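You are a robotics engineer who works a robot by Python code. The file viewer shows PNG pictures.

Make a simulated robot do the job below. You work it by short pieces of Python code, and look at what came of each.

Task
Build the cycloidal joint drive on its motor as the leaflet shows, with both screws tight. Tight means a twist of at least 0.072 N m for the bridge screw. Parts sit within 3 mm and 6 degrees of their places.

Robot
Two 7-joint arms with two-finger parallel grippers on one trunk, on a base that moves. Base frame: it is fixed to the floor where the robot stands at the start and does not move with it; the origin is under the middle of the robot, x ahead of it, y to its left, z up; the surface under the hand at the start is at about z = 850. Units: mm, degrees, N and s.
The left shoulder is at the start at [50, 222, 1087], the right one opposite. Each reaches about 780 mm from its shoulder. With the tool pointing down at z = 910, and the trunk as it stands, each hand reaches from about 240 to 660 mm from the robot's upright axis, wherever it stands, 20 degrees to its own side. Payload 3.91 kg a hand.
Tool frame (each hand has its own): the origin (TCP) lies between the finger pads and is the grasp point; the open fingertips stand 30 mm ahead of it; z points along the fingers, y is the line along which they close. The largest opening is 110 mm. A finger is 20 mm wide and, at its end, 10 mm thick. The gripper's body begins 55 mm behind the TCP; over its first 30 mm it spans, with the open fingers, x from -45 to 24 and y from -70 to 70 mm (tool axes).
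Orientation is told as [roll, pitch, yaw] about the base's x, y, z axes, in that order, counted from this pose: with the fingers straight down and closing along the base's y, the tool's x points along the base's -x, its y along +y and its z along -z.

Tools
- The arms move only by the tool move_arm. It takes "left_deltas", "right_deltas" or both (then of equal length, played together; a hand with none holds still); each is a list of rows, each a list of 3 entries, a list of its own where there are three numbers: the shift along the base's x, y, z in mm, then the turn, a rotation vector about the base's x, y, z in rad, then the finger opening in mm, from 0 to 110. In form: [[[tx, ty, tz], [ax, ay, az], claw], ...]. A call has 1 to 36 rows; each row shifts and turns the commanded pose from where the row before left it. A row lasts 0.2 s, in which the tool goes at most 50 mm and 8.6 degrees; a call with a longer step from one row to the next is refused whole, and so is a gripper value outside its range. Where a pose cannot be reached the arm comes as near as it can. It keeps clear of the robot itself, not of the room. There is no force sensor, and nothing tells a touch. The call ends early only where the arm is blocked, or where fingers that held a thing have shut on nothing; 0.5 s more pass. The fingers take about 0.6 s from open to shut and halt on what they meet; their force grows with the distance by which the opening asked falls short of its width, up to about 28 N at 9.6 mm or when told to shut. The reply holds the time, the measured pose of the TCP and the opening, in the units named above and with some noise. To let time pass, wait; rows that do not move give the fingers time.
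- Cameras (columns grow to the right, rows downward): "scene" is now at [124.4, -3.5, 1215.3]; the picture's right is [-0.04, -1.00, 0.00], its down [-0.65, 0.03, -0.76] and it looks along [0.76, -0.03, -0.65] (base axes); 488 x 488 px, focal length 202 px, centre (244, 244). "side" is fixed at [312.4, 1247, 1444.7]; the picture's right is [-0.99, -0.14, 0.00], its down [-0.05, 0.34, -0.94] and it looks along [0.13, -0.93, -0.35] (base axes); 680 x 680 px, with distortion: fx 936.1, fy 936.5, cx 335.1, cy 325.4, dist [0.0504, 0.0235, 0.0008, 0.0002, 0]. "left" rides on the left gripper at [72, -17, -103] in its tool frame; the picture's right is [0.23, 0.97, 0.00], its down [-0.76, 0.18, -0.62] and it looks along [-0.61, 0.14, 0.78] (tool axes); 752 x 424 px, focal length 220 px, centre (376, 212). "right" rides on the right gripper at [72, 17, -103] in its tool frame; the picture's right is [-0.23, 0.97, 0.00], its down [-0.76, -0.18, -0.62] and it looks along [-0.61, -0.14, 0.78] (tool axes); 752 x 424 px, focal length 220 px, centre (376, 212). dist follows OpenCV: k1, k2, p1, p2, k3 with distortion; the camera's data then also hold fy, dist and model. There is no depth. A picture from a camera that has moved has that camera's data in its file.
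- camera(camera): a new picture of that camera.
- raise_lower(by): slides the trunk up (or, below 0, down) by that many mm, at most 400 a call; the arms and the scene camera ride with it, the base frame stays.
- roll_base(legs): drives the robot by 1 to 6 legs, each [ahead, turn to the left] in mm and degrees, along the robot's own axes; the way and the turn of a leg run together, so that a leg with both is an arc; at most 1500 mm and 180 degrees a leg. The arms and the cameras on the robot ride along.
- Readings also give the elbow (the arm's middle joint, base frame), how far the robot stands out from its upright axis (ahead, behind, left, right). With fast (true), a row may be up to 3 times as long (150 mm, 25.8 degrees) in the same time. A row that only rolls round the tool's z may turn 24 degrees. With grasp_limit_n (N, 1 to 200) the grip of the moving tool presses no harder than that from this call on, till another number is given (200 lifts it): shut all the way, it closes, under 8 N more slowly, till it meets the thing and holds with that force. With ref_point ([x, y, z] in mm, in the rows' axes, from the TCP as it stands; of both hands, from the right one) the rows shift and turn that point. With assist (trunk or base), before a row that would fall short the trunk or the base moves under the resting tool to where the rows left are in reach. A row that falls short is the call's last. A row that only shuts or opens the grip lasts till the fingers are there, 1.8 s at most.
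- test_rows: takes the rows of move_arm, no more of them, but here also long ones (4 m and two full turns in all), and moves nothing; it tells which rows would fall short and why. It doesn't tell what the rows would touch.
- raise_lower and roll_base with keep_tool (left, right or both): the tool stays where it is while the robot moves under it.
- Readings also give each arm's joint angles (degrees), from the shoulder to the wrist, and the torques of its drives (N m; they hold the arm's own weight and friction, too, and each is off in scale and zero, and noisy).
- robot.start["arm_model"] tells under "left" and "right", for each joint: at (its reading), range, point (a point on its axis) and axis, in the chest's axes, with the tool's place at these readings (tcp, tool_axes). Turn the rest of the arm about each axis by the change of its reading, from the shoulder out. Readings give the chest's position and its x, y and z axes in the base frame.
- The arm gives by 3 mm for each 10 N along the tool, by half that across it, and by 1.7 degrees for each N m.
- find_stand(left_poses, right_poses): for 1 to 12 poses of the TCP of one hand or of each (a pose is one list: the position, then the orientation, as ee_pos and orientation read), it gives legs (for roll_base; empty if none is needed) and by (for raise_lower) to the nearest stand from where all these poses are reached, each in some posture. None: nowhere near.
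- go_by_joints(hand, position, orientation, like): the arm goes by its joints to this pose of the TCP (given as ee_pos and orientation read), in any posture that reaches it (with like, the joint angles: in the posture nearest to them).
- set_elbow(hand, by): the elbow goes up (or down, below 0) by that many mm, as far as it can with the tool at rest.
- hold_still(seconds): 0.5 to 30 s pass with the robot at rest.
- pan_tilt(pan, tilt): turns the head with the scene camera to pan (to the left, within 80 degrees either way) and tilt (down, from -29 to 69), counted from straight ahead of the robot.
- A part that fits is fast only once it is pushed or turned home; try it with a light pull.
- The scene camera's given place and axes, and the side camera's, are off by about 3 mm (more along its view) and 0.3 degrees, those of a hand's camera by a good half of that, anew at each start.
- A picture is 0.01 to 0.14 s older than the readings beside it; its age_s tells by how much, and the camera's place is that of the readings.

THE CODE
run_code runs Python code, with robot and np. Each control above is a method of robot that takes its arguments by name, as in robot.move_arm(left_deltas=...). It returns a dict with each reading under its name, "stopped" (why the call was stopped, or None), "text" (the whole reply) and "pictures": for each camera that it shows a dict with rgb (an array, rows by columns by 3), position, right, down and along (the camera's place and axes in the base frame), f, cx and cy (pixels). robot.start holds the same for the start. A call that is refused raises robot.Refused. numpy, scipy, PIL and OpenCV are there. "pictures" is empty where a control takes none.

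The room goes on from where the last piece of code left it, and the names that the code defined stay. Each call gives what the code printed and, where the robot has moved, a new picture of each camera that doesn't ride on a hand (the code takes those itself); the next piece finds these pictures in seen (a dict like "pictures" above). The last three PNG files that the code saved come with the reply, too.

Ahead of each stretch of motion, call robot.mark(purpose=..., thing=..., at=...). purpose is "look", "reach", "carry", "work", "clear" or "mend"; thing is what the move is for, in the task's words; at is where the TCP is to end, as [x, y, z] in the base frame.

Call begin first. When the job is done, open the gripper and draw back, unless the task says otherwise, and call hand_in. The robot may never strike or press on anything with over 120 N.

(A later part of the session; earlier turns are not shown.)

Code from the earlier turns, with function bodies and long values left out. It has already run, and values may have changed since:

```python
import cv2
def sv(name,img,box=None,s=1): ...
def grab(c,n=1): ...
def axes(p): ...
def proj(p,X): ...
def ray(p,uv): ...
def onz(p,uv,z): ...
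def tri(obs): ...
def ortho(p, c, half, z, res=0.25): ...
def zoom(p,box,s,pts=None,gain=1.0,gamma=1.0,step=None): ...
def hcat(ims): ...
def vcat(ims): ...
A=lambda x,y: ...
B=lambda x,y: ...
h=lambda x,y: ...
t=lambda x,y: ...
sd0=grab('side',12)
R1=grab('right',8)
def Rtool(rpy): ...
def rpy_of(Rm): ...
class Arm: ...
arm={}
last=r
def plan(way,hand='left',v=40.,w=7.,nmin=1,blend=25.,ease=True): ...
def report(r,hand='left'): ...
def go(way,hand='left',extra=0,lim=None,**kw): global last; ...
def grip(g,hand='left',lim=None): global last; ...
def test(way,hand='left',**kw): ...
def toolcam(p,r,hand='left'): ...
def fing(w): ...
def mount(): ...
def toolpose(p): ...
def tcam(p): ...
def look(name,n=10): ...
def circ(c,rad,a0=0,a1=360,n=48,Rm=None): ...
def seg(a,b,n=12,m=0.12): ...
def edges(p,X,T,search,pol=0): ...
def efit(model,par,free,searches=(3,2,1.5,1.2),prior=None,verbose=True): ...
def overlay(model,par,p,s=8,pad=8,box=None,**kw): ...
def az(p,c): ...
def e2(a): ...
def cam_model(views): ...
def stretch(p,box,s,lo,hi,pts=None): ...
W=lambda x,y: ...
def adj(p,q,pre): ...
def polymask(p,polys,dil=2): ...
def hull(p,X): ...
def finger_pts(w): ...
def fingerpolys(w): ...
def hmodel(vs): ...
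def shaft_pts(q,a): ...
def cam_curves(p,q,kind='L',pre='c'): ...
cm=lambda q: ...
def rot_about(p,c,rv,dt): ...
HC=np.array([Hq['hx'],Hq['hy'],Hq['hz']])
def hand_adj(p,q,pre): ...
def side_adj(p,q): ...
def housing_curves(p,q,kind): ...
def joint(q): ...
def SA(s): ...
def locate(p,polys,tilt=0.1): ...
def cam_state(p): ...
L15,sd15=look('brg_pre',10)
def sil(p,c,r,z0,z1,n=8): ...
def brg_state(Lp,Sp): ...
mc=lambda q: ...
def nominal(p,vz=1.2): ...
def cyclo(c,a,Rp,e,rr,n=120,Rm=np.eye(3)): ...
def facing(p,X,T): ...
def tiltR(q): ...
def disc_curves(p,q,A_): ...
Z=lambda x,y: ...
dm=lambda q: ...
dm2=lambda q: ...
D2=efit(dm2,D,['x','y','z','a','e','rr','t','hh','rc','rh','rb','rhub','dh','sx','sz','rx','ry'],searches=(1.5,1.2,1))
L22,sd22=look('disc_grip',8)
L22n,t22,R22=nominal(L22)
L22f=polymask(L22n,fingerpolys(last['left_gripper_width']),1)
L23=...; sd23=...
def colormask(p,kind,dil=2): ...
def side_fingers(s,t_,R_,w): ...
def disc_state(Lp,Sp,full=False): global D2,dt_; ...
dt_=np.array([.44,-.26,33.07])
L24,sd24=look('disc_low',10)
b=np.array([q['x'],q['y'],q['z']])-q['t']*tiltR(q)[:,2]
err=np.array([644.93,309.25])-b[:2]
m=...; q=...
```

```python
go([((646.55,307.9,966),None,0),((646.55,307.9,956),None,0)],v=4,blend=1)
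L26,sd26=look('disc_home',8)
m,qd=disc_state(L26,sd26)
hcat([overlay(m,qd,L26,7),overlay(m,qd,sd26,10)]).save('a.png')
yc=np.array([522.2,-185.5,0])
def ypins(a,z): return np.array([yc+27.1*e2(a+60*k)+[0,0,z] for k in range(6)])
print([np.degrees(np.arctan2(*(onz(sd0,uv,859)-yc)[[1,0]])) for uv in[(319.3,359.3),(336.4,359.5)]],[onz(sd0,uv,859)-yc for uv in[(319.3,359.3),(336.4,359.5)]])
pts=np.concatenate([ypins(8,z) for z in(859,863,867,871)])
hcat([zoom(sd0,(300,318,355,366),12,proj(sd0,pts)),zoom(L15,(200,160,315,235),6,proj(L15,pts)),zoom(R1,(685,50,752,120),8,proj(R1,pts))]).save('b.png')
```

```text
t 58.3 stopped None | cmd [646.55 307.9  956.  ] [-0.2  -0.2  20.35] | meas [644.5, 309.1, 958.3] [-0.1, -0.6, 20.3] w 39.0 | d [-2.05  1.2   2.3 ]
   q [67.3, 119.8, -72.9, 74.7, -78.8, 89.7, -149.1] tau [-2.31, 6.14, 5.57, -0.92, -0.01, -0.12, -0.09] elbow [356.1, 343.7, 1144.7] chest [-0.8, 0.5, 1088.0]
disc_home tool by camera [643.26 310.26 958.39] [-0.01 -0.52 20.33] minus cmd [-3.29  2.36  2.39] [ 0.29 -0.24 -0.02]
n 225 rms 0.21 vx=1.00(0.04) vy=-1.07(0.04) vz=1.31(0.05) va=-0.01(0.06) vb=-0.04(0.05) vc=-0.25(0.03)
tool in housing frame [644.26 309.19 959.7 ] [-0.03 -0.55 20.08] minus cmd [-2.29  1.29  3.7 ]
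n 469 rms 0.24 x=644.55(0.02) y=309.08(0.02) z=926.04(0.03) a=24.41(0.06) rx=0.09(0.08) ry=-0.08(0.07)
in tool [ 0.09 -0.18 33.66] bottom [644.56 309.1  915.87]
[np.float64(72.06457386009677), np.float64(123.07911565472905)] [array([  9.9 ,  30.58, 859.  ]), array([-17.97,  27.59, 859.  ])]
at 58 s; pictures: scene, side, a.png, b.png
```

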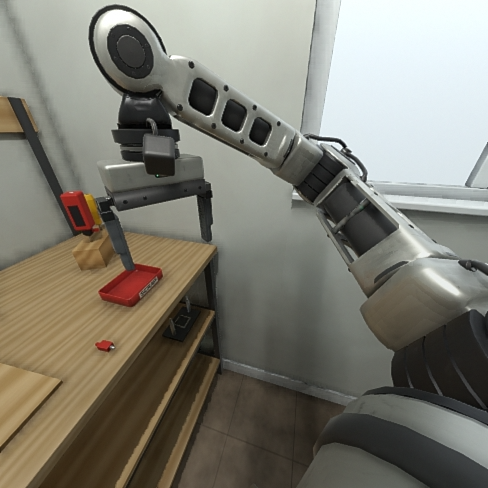

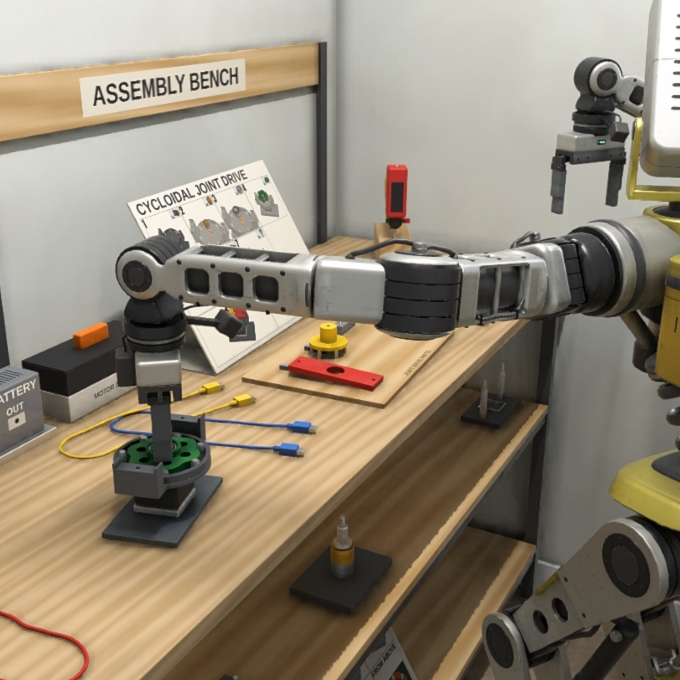

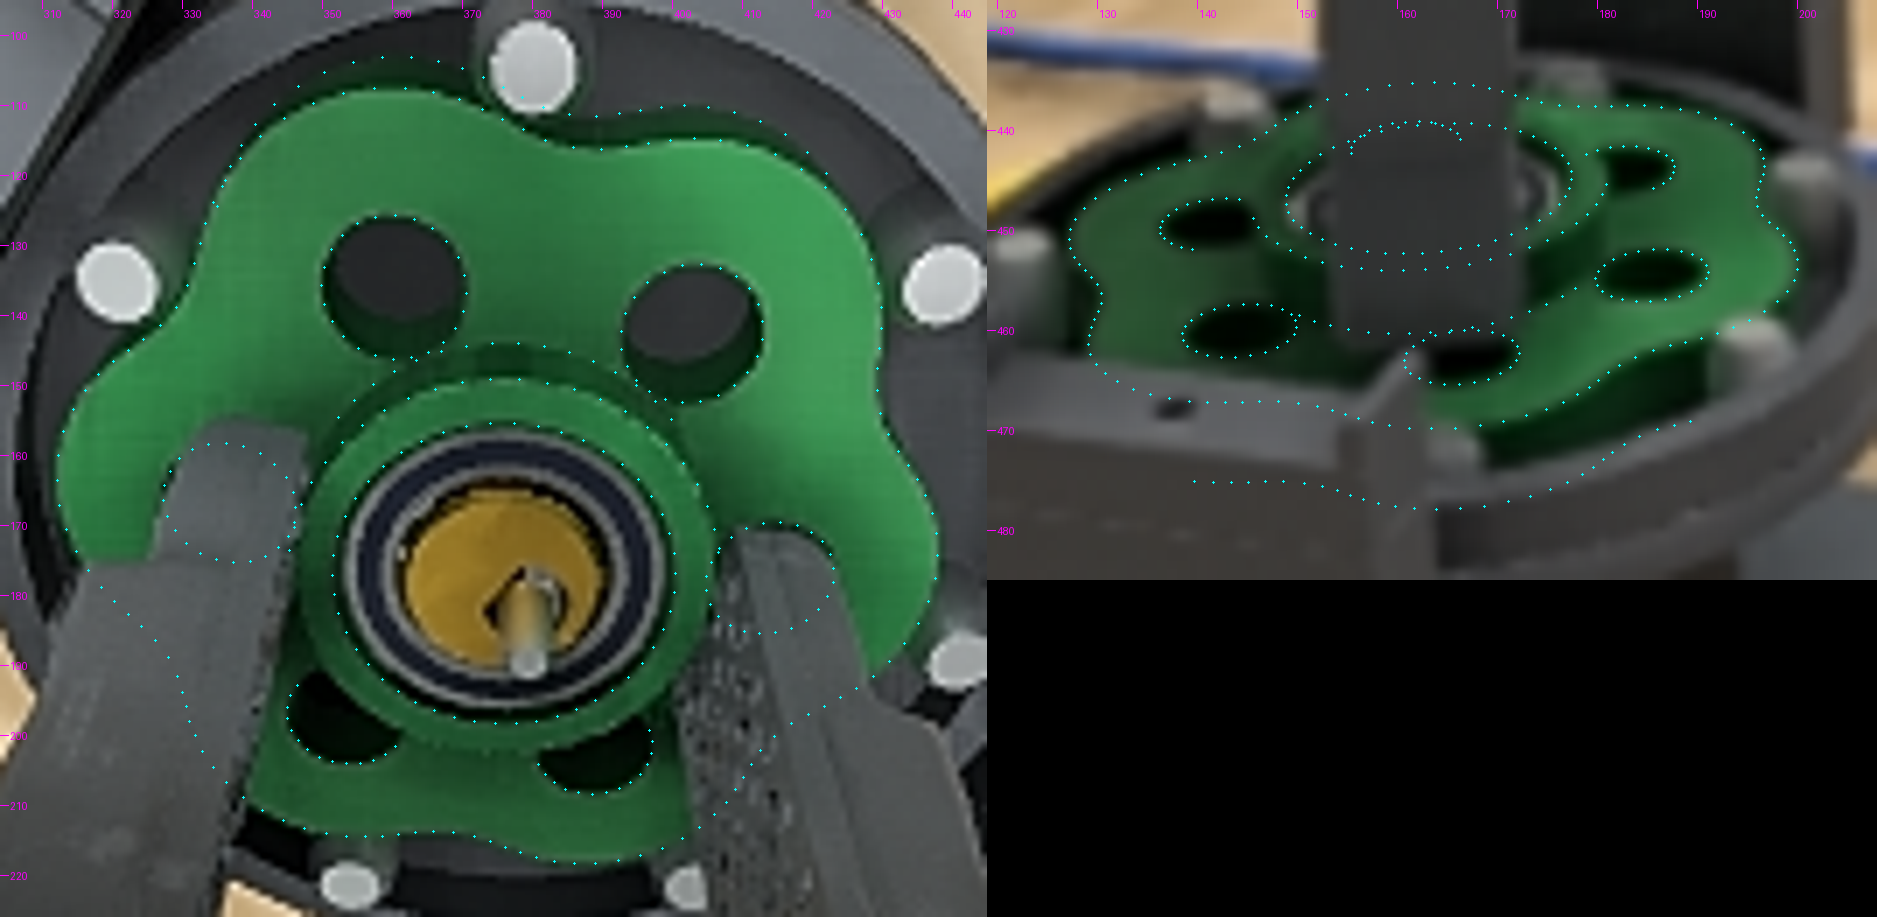

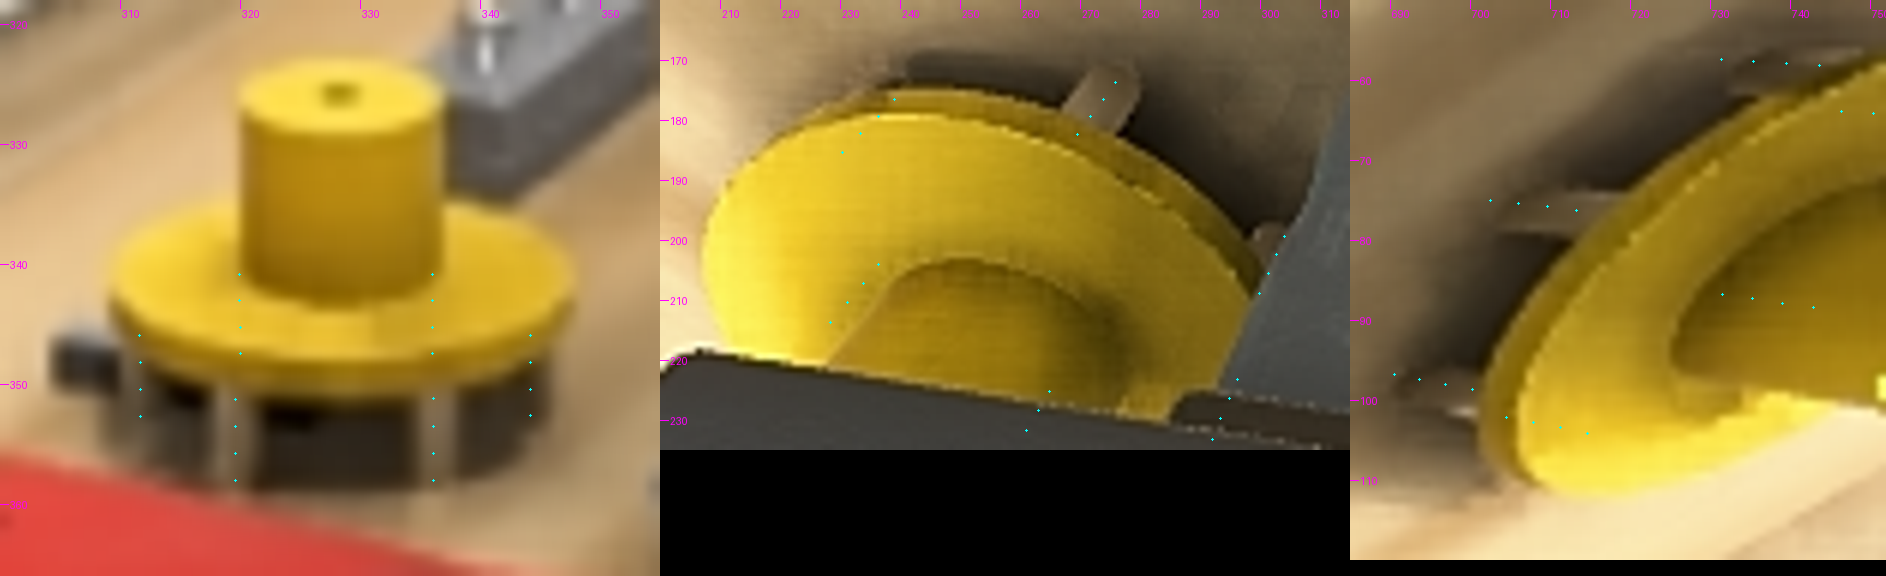

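```python
print('leaflet foot',onz(sd0,(217,373),850),onz(sd0,(331.5,298),850))
robot.mark(purpose='clear',thing='cycloid disc',at=[646.5,307.9,959])
go([((646.55,307.9,958.3),None,0)],v=5)
grip(50)
robot.mark(purpose='reach',thing='output flange',at=[522.7,-188.4,918])
way=[((646.55,307.9,1005),(0,0,21),50),((535,-135,1005),(0,0,34),44),((522.7,-188.4,975),None,44),((522.7,-188.4,918),None,44)]
test(way,blend=22)
go(way,blend=22)
L27,sd27=look('out_pre',12)
sv('a.png',L27['rgb'],s=2)
hcat([zoom(L27,(315,110,435,230),7,proj(tcam(L27),circ((-1,-.2,11),14)[0])),zoom(sd27,(105,400,220,490),9,gamma=.8)]).save('b.png')
```

```text
leaflet foot [689.33 -97.29 850.  ] [ 560.01 -494.2   850.  ]
t 58.7 stopped None | cmd [646.55 307.9  958.3 ] [-0.2  -0.2  20.35] | meas [644.5, 309.1, 958.3] [0.0, -0.5, 20.3] w 39.0 | d [-2.05  1.2   0.  ]
   q [67.3, 119.8, -72.8, 74.7, -78.8, 89.8, -149.1] tau [-2.4, 8.25, 7.6, -0.63, 0.01, 0.01, -0.03] elbow [356.1, 343.7, 1144.7] chest [-0.6, 0.7, 1087.9]
t 59.3 stopped None | cmd [646.55 307.9  958.3 ] [-0.2  -0.2  20.35] | meas [644.6, 308.9, 958.2] [0.0, -0.5, 20.3] w 50.2 | d [-1.95  1.   -0.1 ]
   q [67.3, 119.8, -72.8, 74.7, -78.8, 89.8, -149.1] tau [-1.9, 8.13, 7.18, -0.93, -0.1, 0.0, -0.1] elbow [355.7, 344.2, 1145.4] chest [-0.5, 0.7, 1087.9]
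18 every row is in reach
t 63.3 stopped None | cmd [ 522.7 -188.4  918. ] [ 0.  0. 34.] | meas [521.5, -186.9, 918.7] [0.1, 0.0, 34.1] w 44.0 | d [-1.2  1.5  0.7]
   q [79.3, 59.2, -71.7, 97.2, -94.3, 99.6, -55.0] tau [11.73, 2.6, 7.87, 0.9, -0.14, -0.16, -0.12] elbow [503.2, 97.6, 1060.6] chest [0.1, -1.4, 1086.6]
out_pre tool by camera [ 521.49 -184.55  916.94] [ 0.03  0.16 34.03] minus cmd [-1.21  3.85 -1.06] [-0.06  0.15  0.03]
at 63 s; pictures: scene, side, a.png, b.png
```

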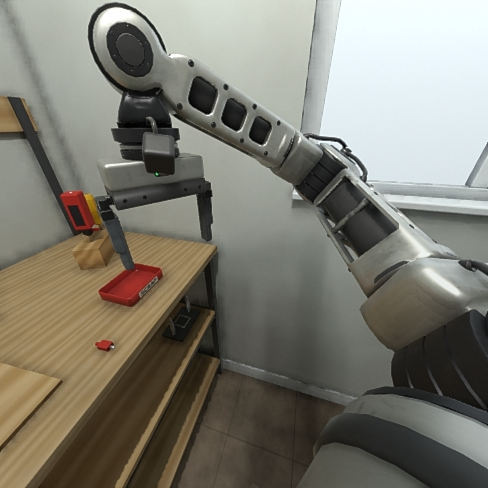

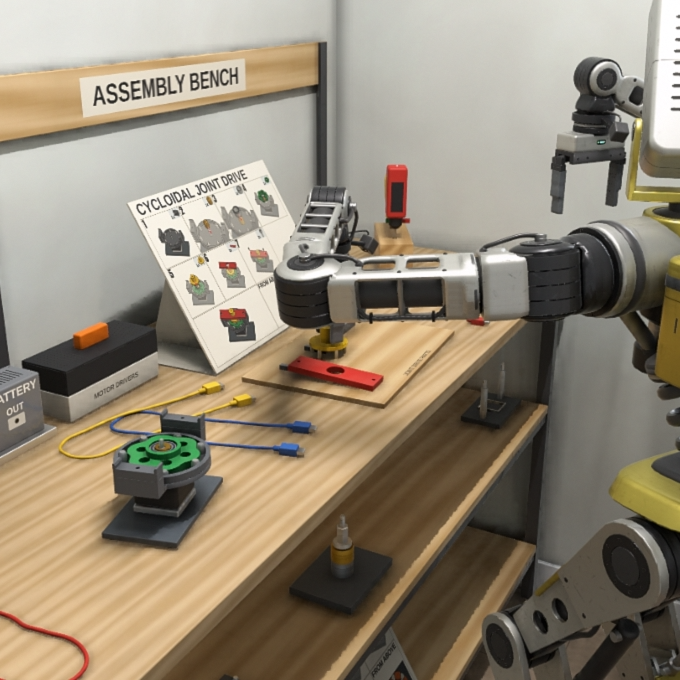

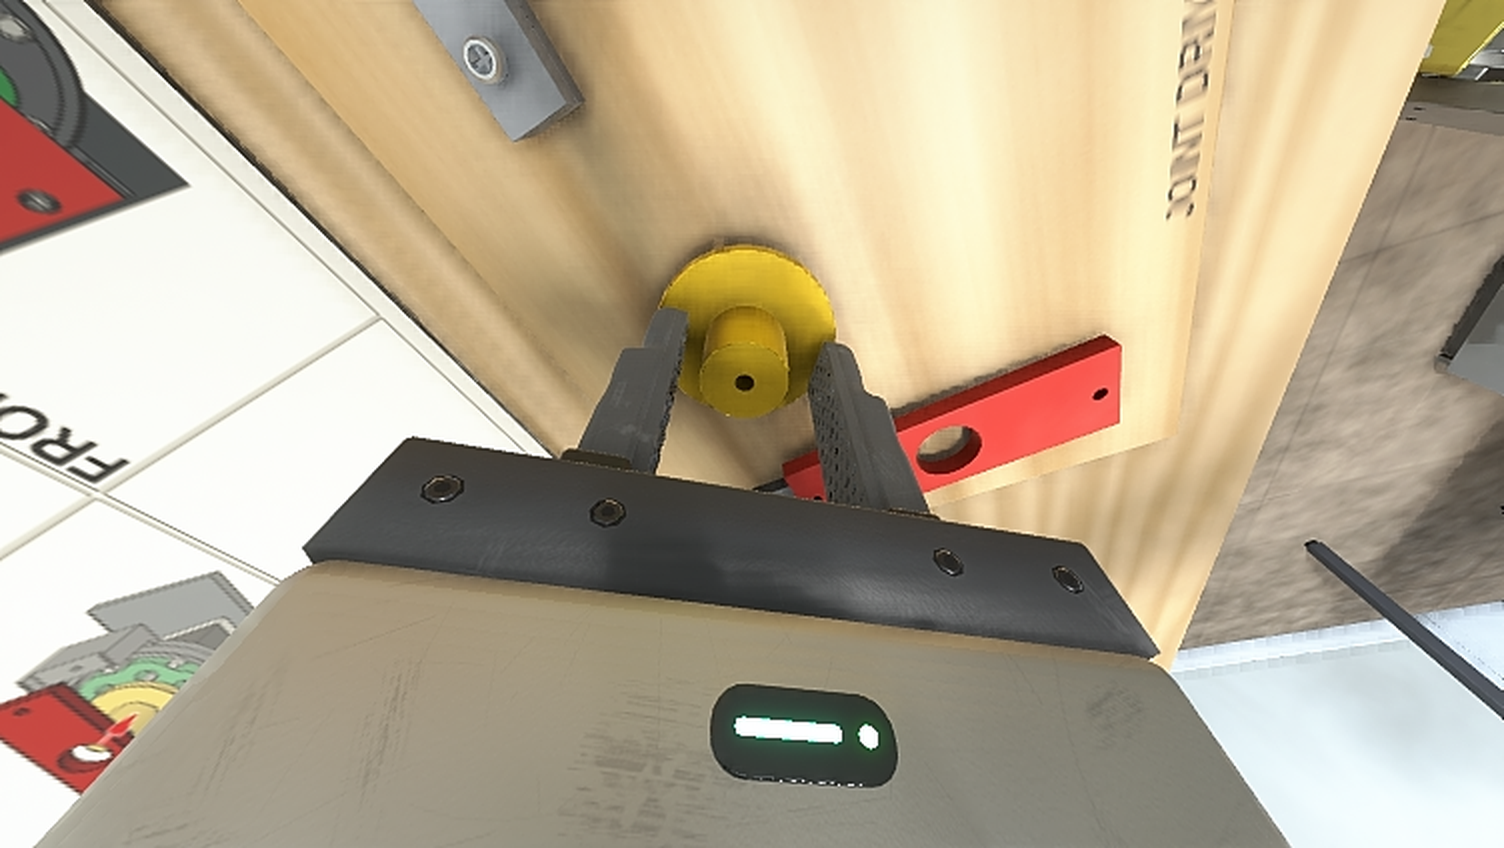

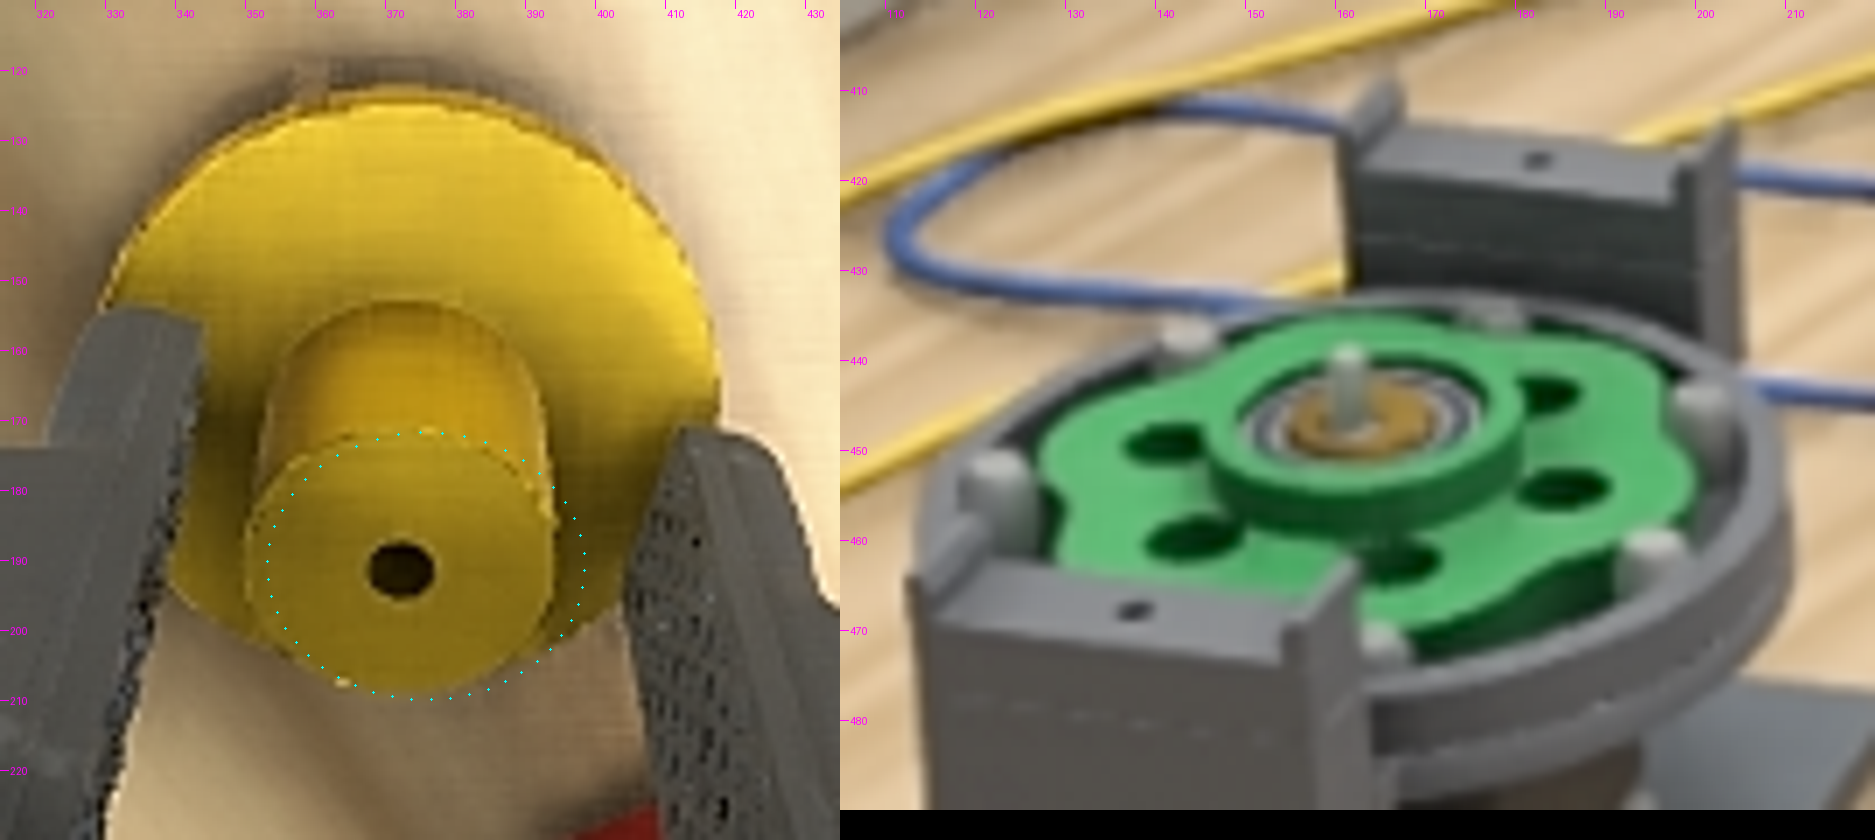

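```python
go([((523.9,-190.1,918),None,33)],v=5)
grip(0)
L28,sd28=look('out_grip',8)
if last['left_gripper_width']>22:
    robot.mark(purpose='carry',thing='output flange',at=[646,310.5,976])
    way=[((523.9,-190.1,985),None,0),((620,240,1030),(0,0,20.2),0),((646,310.5,1022),None,0),((646,310.5,996),None,0)]
    go(way,blend=22)
    L29,sd29=look('out_over',16)
    hcat([zoom(L28,(295,95,455,235),6),zoom(L29,(295,75,455,235),6)]).save('a.png')
    zoom(sd29,(105,390,220,490),12,gamma=.8).save('b.png')
```

```text
t 64.0 stopped None | cmd [ 523.9 -190.1  918. ] [ 0.  0. 34.] | meas [522.6, -188.6, 918.0] [0.0, 0.1, 34.0] w 33.3 | d [-1.3  1.5  0. ]
   q [79.4, 58.8, -71.7, 96.7, -94.4, 99.6, -55.2] tau [12.68, 2.43, 7.64, 0.74, -0.05, -0.05, -0.05] elbow [505.1, 95.2, 1063.3] chest [0.1, -1.4, 1086.6]
t 64.6 stopped None | cmd [ 523.9 -190.1  918. ] [ 0.  0. 34.] | meas [522.7, -188.7, 918.0] [0.0, 0.1, 34.0] w 26.8 | d [-1.2  1.4  0. ]
   q [79.4, 58.8, -71.7, 96.7, -94.4, 99.6, -55.2] tau [12.14, 1.73, 7.94, 0.55, -0.09, -0.08, -0.02] elbow [505.1, 95.2, 1063.3] chest [0.1, -1.4, 1086.6]
out_grip tool by camera [ 522.62 -188.34  918.51] [-0.06  0.08 34.12] minus cmd [-1.28  1.76  0.51] [-0.1   0.03  0.12]
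t 68.6 stopped None | cmd [646.  310.5 996. ] [ 0.   0.  20.2] | meas [645.0, 311.6, 996.3] [0.2, 0.1, 20.1] w 26.8 | d [-1.   1.1  0.3]
   q [64.1, 119.5, -64.5, 71.4, -79.2, 96.4, -150.4] tau [-2.66, 8.68, 7.75, -1.3, -0.09, -0.01, -0.08] elbow [362.3, 339.7, 1150.7] chest [0.2, -1.4, 1086.9]
out_over tool by camera [645.05 312.88 996.89] [ 0.31 -0.05 20.21] minus cmd [-0.95  2.38  0.89] [0.31 0.06 0.01]
at 69 s; pictures: scene, side, a.png, b.png
```

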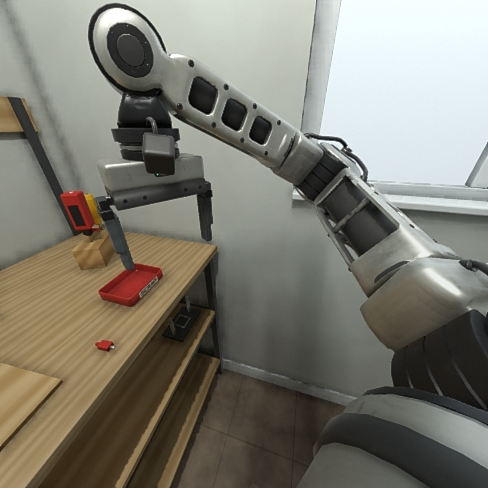

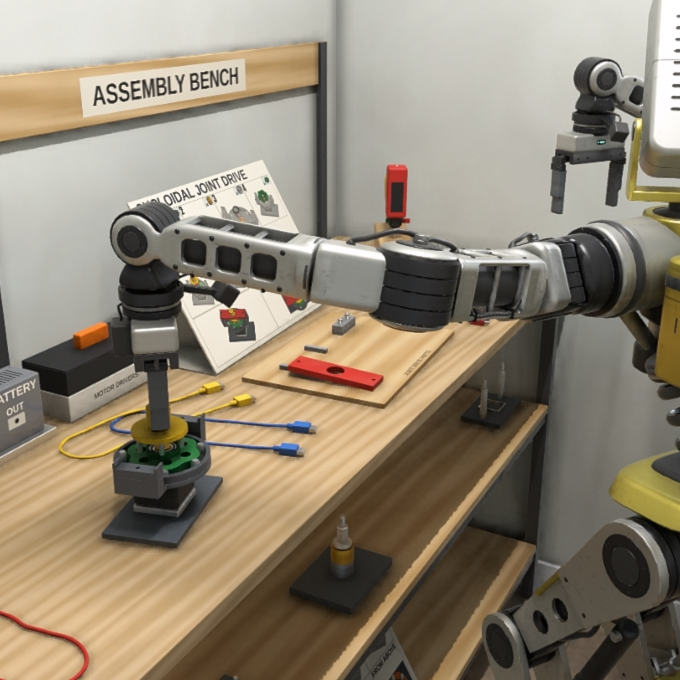

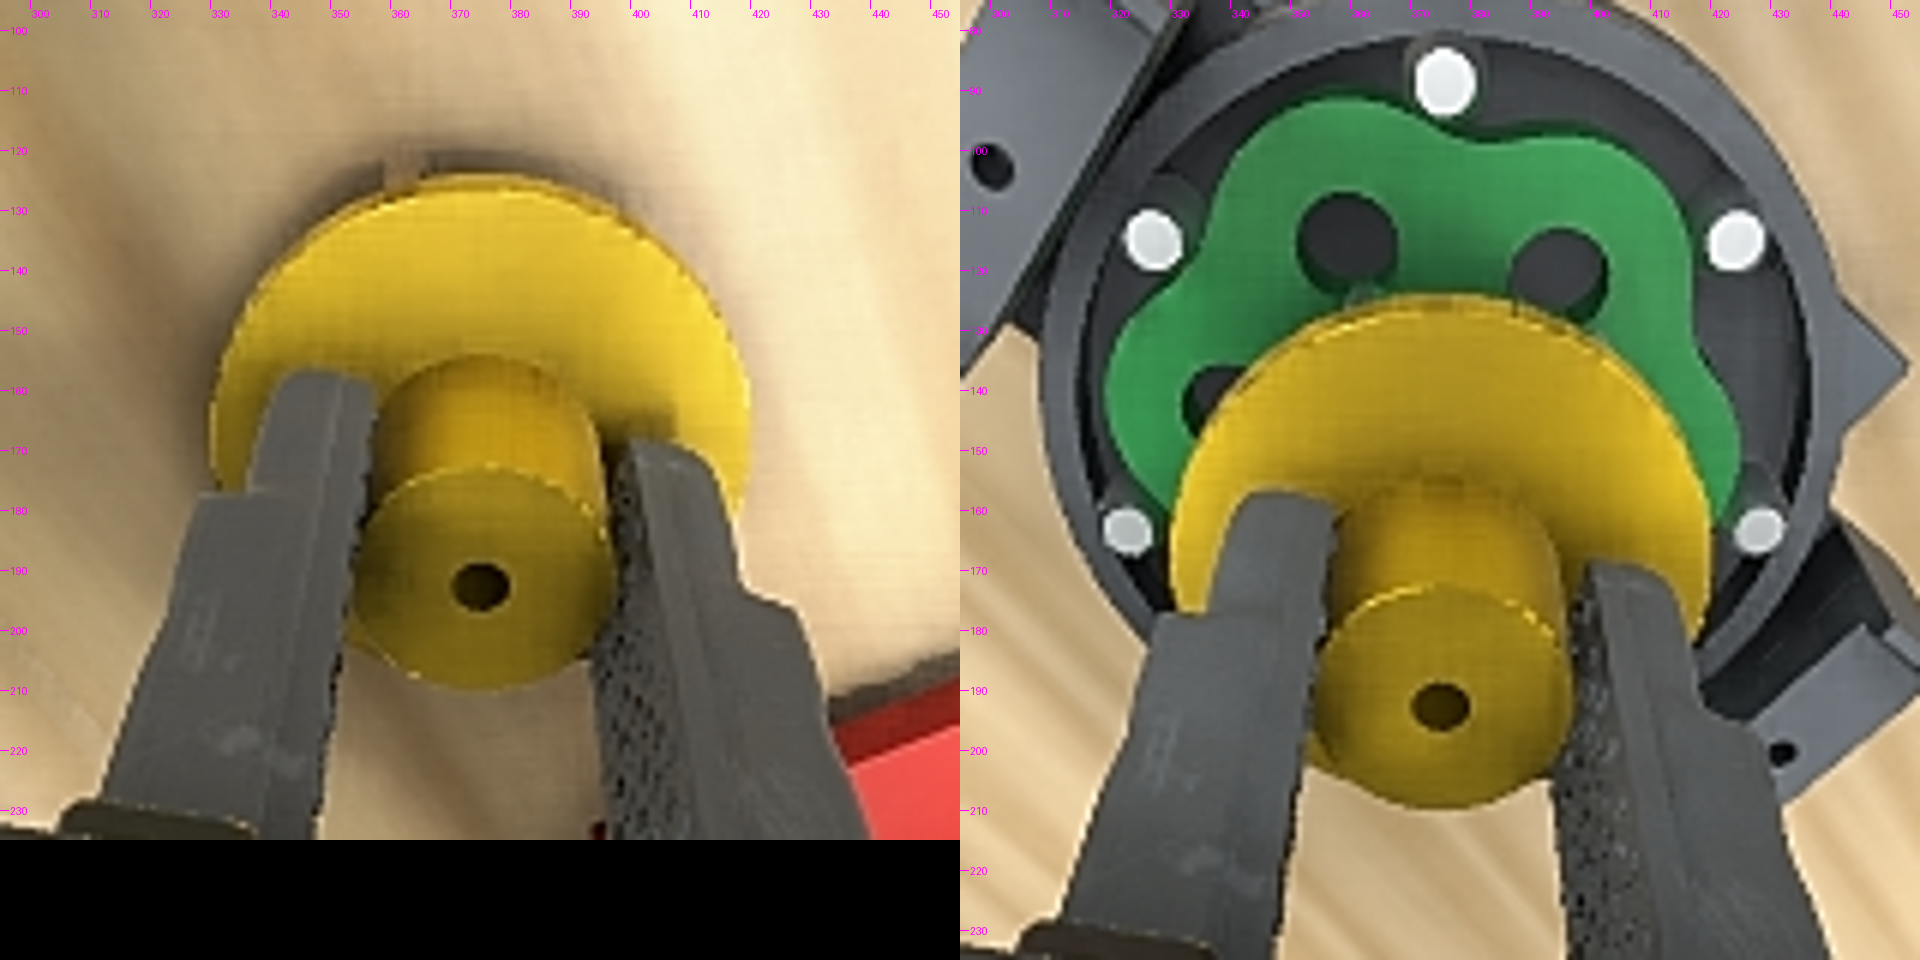

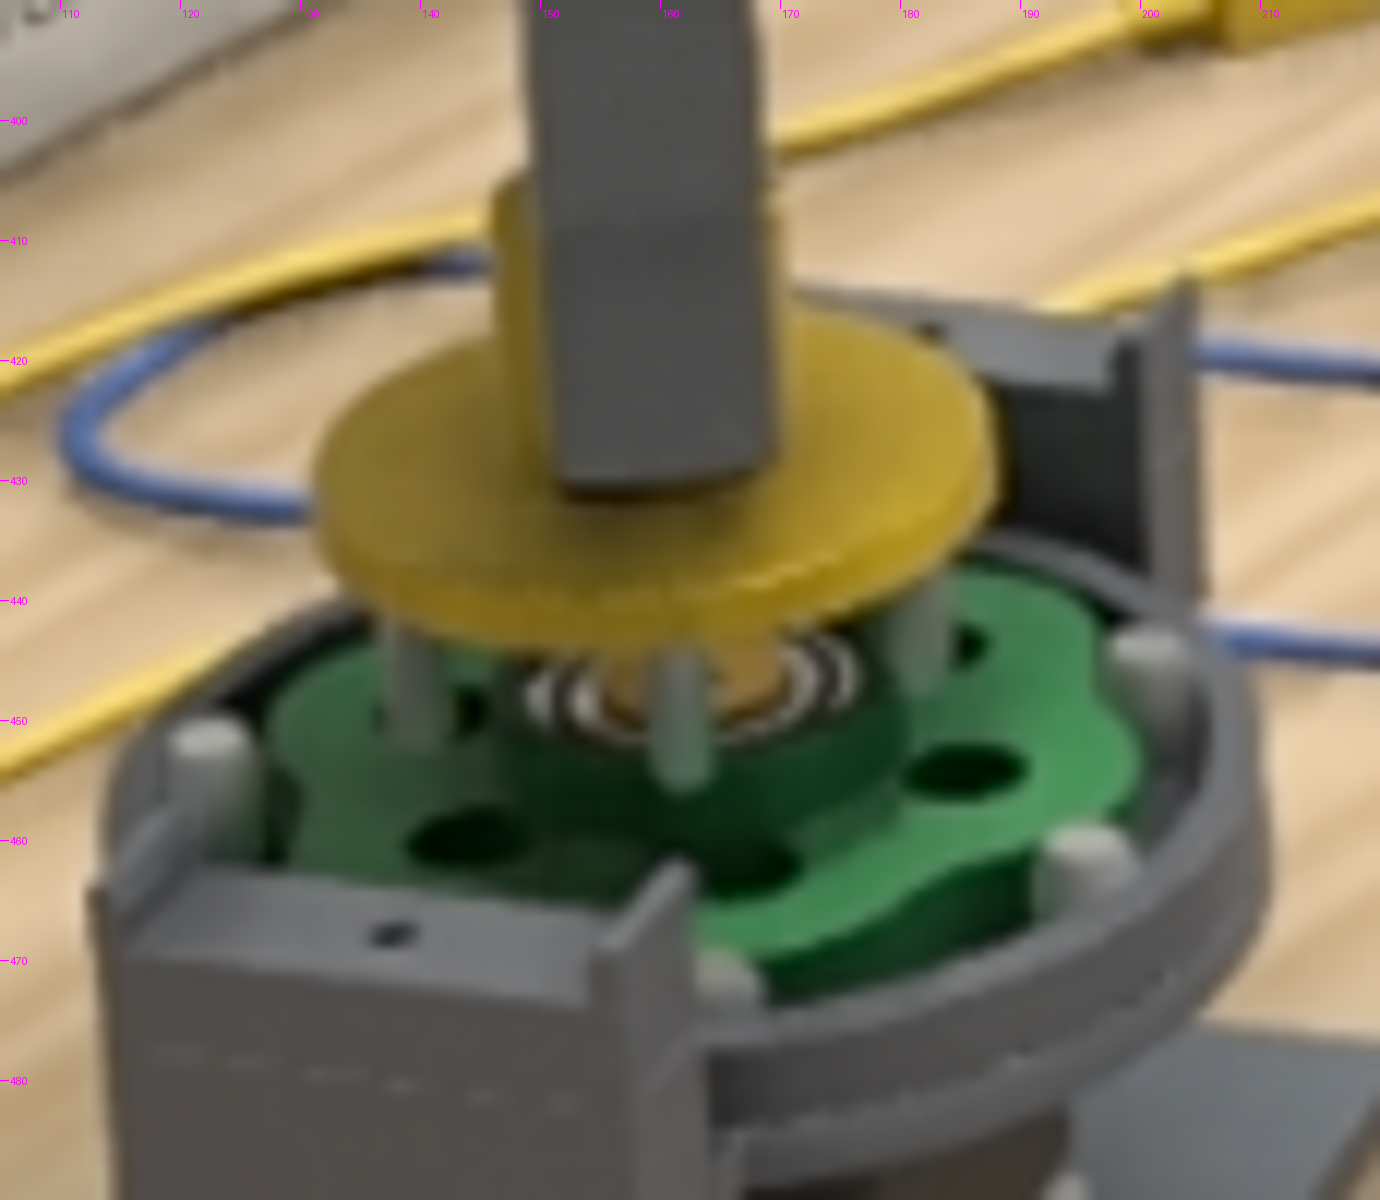

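```python
def out_curves(p,q,A_,side=False):
    Rm=tiltR(q);ez=Rm[:,2];c=np.array([q['x'],q['y'],q['z']]);top=c+ez*q['hh'];o=[]  # c: centre of the flange's top face
    o.append((p,*circ(c,q['rf'],A_+85,A_+275,50,Rm=Rm)))
    o.append((p,*circ(c-ez*q['t'],q['rf'],A_-(85 if side else 55),A_+(85 if side else 55),40,Rm=Rm)))
    if not side:
        o.append((p,*circ(top,q['rb'],n=24,Rm=Rm)));o.append((p,*circ(top,q['rt'],A_+100,A_+260,24,Rm=Rm)));o.append((p,*circ(c,q['rhub'],A_-70,A_+70,16,Rm=Rm)))
    else:
        o+=sil(p,c+ez*14,q['rhub'],c[2]+12,top[2]-2)
        for k in(1,2,3):
            o+=sil(p,c-ez*13+27.14*e2(q['a']+60*k),q['rpin'],c[2]-19,c[2]-8,10)
    return o
def out_state(Lp,Sp,full=False):
    global O2,ot_
    n_,tn,Rn=nominal(Lp);c=tn+Rn@ot_
    polys=[proj(n_,circ(c-[0,0,z],r_)[0]) for z,r_ in((0,33),(6,33),(-27,14))]
    o,t_,R_=locate(Lp,fingerpolys(26.8)+polys)
    pf=polymask(o,fingerpolys(26.8),1);s=SA(Sp);s=polymask(s,side_fingers(s,t_,R_,26.8),0)
    c=t_+R_@ot_
    m=lambda q:out_curves(pf,q,213)+out_curves(s,q,110,True)
    q=efit(m,dict(O2,x=c[0],y=c[1],z=c[2],rx=0,ry=0),['x','y','z','a','rx','ry']+(['t','hh','rf','rt','rb','rhub','rpin'] if full else []),searches=(2,1.5,1.2,1))
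    if full: O2=q;ot_=R_.T@(np.array([q['x'],q['y'],q['z']])-t_)
    print('in tool',R_.T@(np.array([q['x'],q['y'],q['z']])-t_),'underside - shaft',np.array([q['x'],q['y'],q['z']])-q['t']*tiltR(q)[:,2]-[HC[0],HC[1],0])
    return m,q,o
ot_=np.array([-1.8,-.3,37.5])
O2=dict(a=-5.5,t=5,hh=26.5,rf=32.5,rt=13.7,rb=3,rhub=14,rpin=3)
m,q,o=out_state(L29,sd29,True)
hcat([overlay(m,q,L29,8),overlay(m,q,sd29,12)]).save('a.png')
om=polymask(o,fingerpolys(26.8)+[proj(o,circ((q['x'],q['y'],q['z']-z),33)[0]) for z in(0,8)],2)
qd2=efit(lambda q:disc_curves(om,q,213)[:8]+disc_curves(SA(sd27),q,110),qd,['x','y','a'],searches=(1.5,1))
```

```text
n 227 rms 0.20 vx=-0.47(0.10) vy=-1.04(0.08) vz=1.25(0.06) va=-0.05(0.06) vb=0.04(0.08) vc=-0.16(0.03)
tool in housing frame [644.58 311.84 998.15] [ 0.28 -0.   20.05] minus cmd [-1.42  1.34  2.15]
n 235 rms 0.22 x=646.61(0.04) y=312.62(0.05) z=959.81(0.11) a=-8.20(0.21) rx=0.39(0.16) ry=0.16(0.12) t=6.06(0.19) hh=26.85(0.15) rf=31.92(0.05) rt=13.70(0.08) rb=3.01(0.04) rhub=13.70(0.07) rpin=3.09(0.06)
in tool [-2.18 -0.15 38.34] underside - shaft [  1.41   0.43 953.74]
n 412 rms 0.26 x=644.67(0.03) y=308.95(0.03) a=24.36(0.08)
at 69 s; pictures: a.png
```

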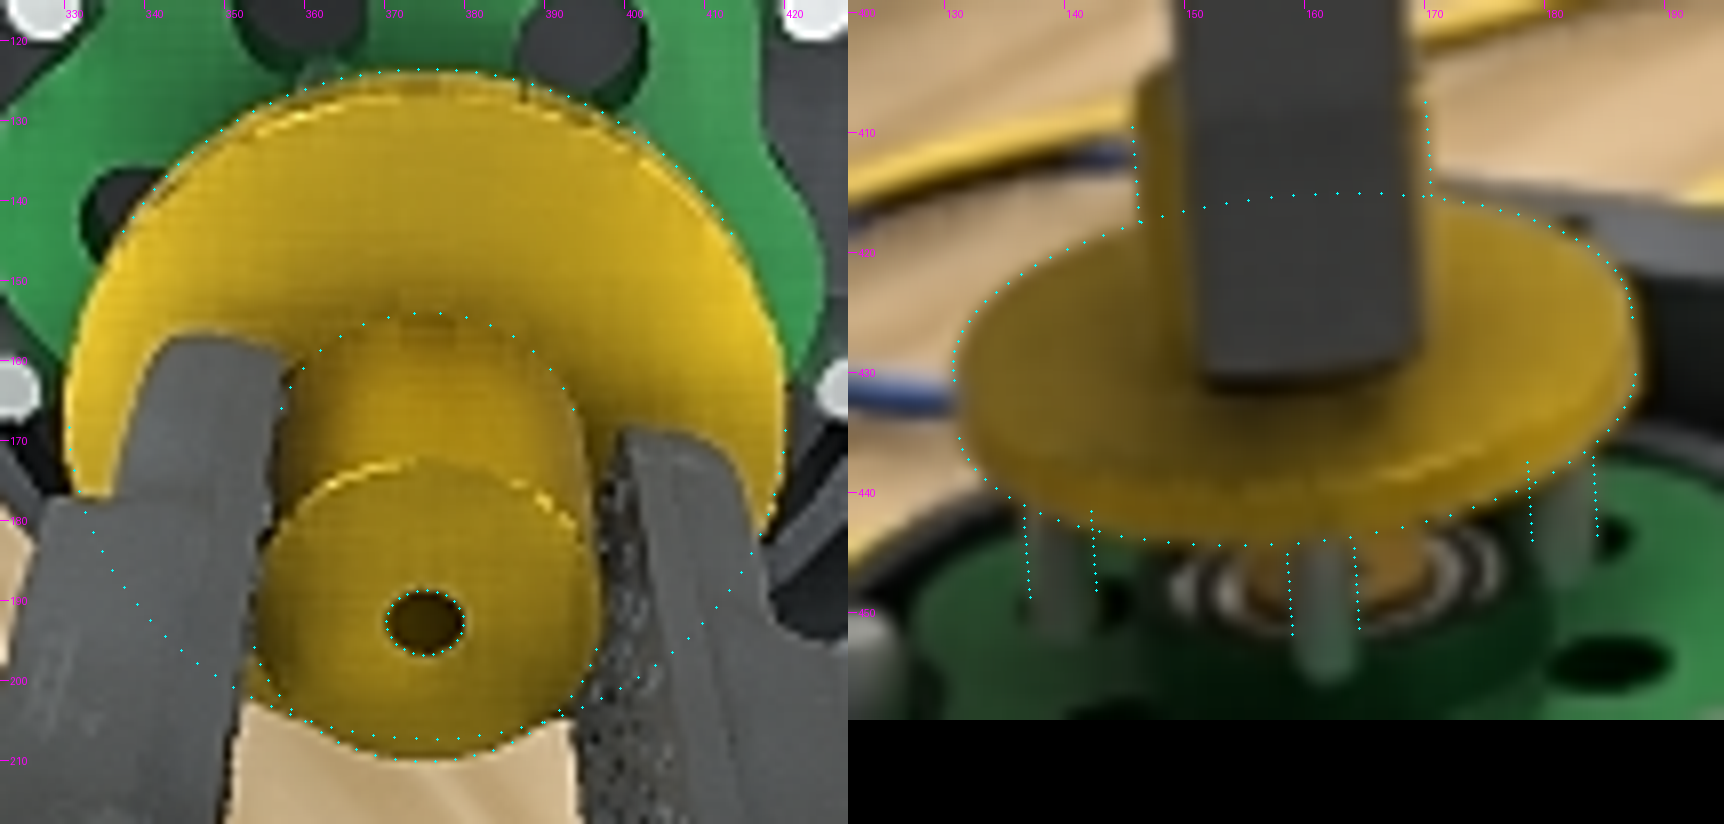

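```python
robot.mark(purpose='work',thing='output flange',at=[644.6,310.2,976])
go([((644.6,310.2,994),(-0.25,0,22.8),0),((644.6,310.2,989),None,0)],v=4,blend=1)
L30,sd30=look('out_low',10)
m,q,o=out_state(L30,sd30)
b=np.array([q['x'],q['y'],q['z']])-q['t']*tiltR(q)[:,2];err=HC[:2]-[0.05,0.05]-b[:2];print(err)
hcat([overlay(m,q,L30,8),overlay(m,q,sd30,12)]).save('a.png')
if np.linalg.norm(err)<1.0:
    p_=arm['left'].p+[0.8*err[0],0.8*err[1],0]
    go([(p_-[0,0,.7],None,0),(p_-[0,0,7.5],None,0)],v=3,blend=.4)
    L31,sd31=look('out_in',8)
    m,q,o=out_state(L31,sd31)
    hcat([overlay(m,q,L31,8),overlay(m,q,sd31,12)]).save('b.png')
```

```text
t 69.6 stopped None | cmd [644.6 310.2 989. ] [-0.25  0.   22.8 ] | meas [643.0, 311.0, 989.8] [-0.3, 0.3, 22.9] w 26.8 | d [-1.6  0.8  0.8]
   q [64.7, 119.8, -66.2, 72.1, -78.4, 95.2, -147.7] tau [-1.24, 8.73, 6.87, -0.93, -0.08, -0.1, -0.08] elbow [359.2, 337.8, 1150.0] chest [0.2, -1.4, 1086.9]
out_low tool by camera [643.15 313.25 989.64] [-0.2   0.18 22.82] minus cmd [-1.45  3.05  0.64] [-0.02  0.19  0.02]
n 223 rms 0.17 vx=-0.04(0.07) vy=-2.16(0.06) vz=1.69(0.05) va=-0.04(0.05) vb=0.01(0.06) vc=-0.25(0.03)
tool in housing frame [643.12 311.1  991.33] [-0.22  0.21 22.57] minus cmd [-1.48  0.9   2.33]
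n 223 rms 0.24 x=645.21(0.04) y=311.51(0.04) z=953.20(0.06) a=-6.32(0.22) rx=-0.19(0.12) ry=-0.14(0.10)
in tool [-2.23 -0.27 38.12] underside - shaft [  0.04  -0.74 947.14]
[-0.09  0.69]
t 70.9 stopped None | cmd [644.53 310.75 981.5 ] [-0.25  0.   22.8 ] | meas [641.9, 312.7, 981.1] [-0.2, 0.2, 22.7] w 26.8 | d [-2.63  1.95 -0.4 ]
   q [65.3, 120.0, -68.0, 72.7, -78.2, 93.8, -147.7] tau [-1.39, 9.29, 7.5, -0.54, -0.08, -0.09, 0.04] elbow [358.1, 345.1, 1150.5] chest [0.2, -1.4, 1086.9]
out_in tool by camera [643.25 311.94 980.89] [-0.2   0.22 22.75] minus cmd [-1.28  1.19 -0.61] [-0.04  0.22 -0.05]
n 234 rms 0.18 vx=-0.63(0.06) vy=-0.30(0.05) vz=2.01(0.04) va=-0.00(0.05) vb=-0.05(0.06) vc=-0.14(0.03)
tool in housing frame [642.62 311.64 982.9 ] [-0.22  0.18 22.61] minus cmd [-1.91  0.89  1.4 ]
n 235 rms 0.25 x=644.70(0.04) y=312.07(0.05) z=944.81(0.06) a=-5.81(0.19) rx=-0.22(0.12) ry=-0.12(0.11)
in tool [-2.21 -0.26 38.08] underside - shaft [ -0.47  -0.18 938.75]
at 71 s; pictures: scene, side, a.png, b.png
```

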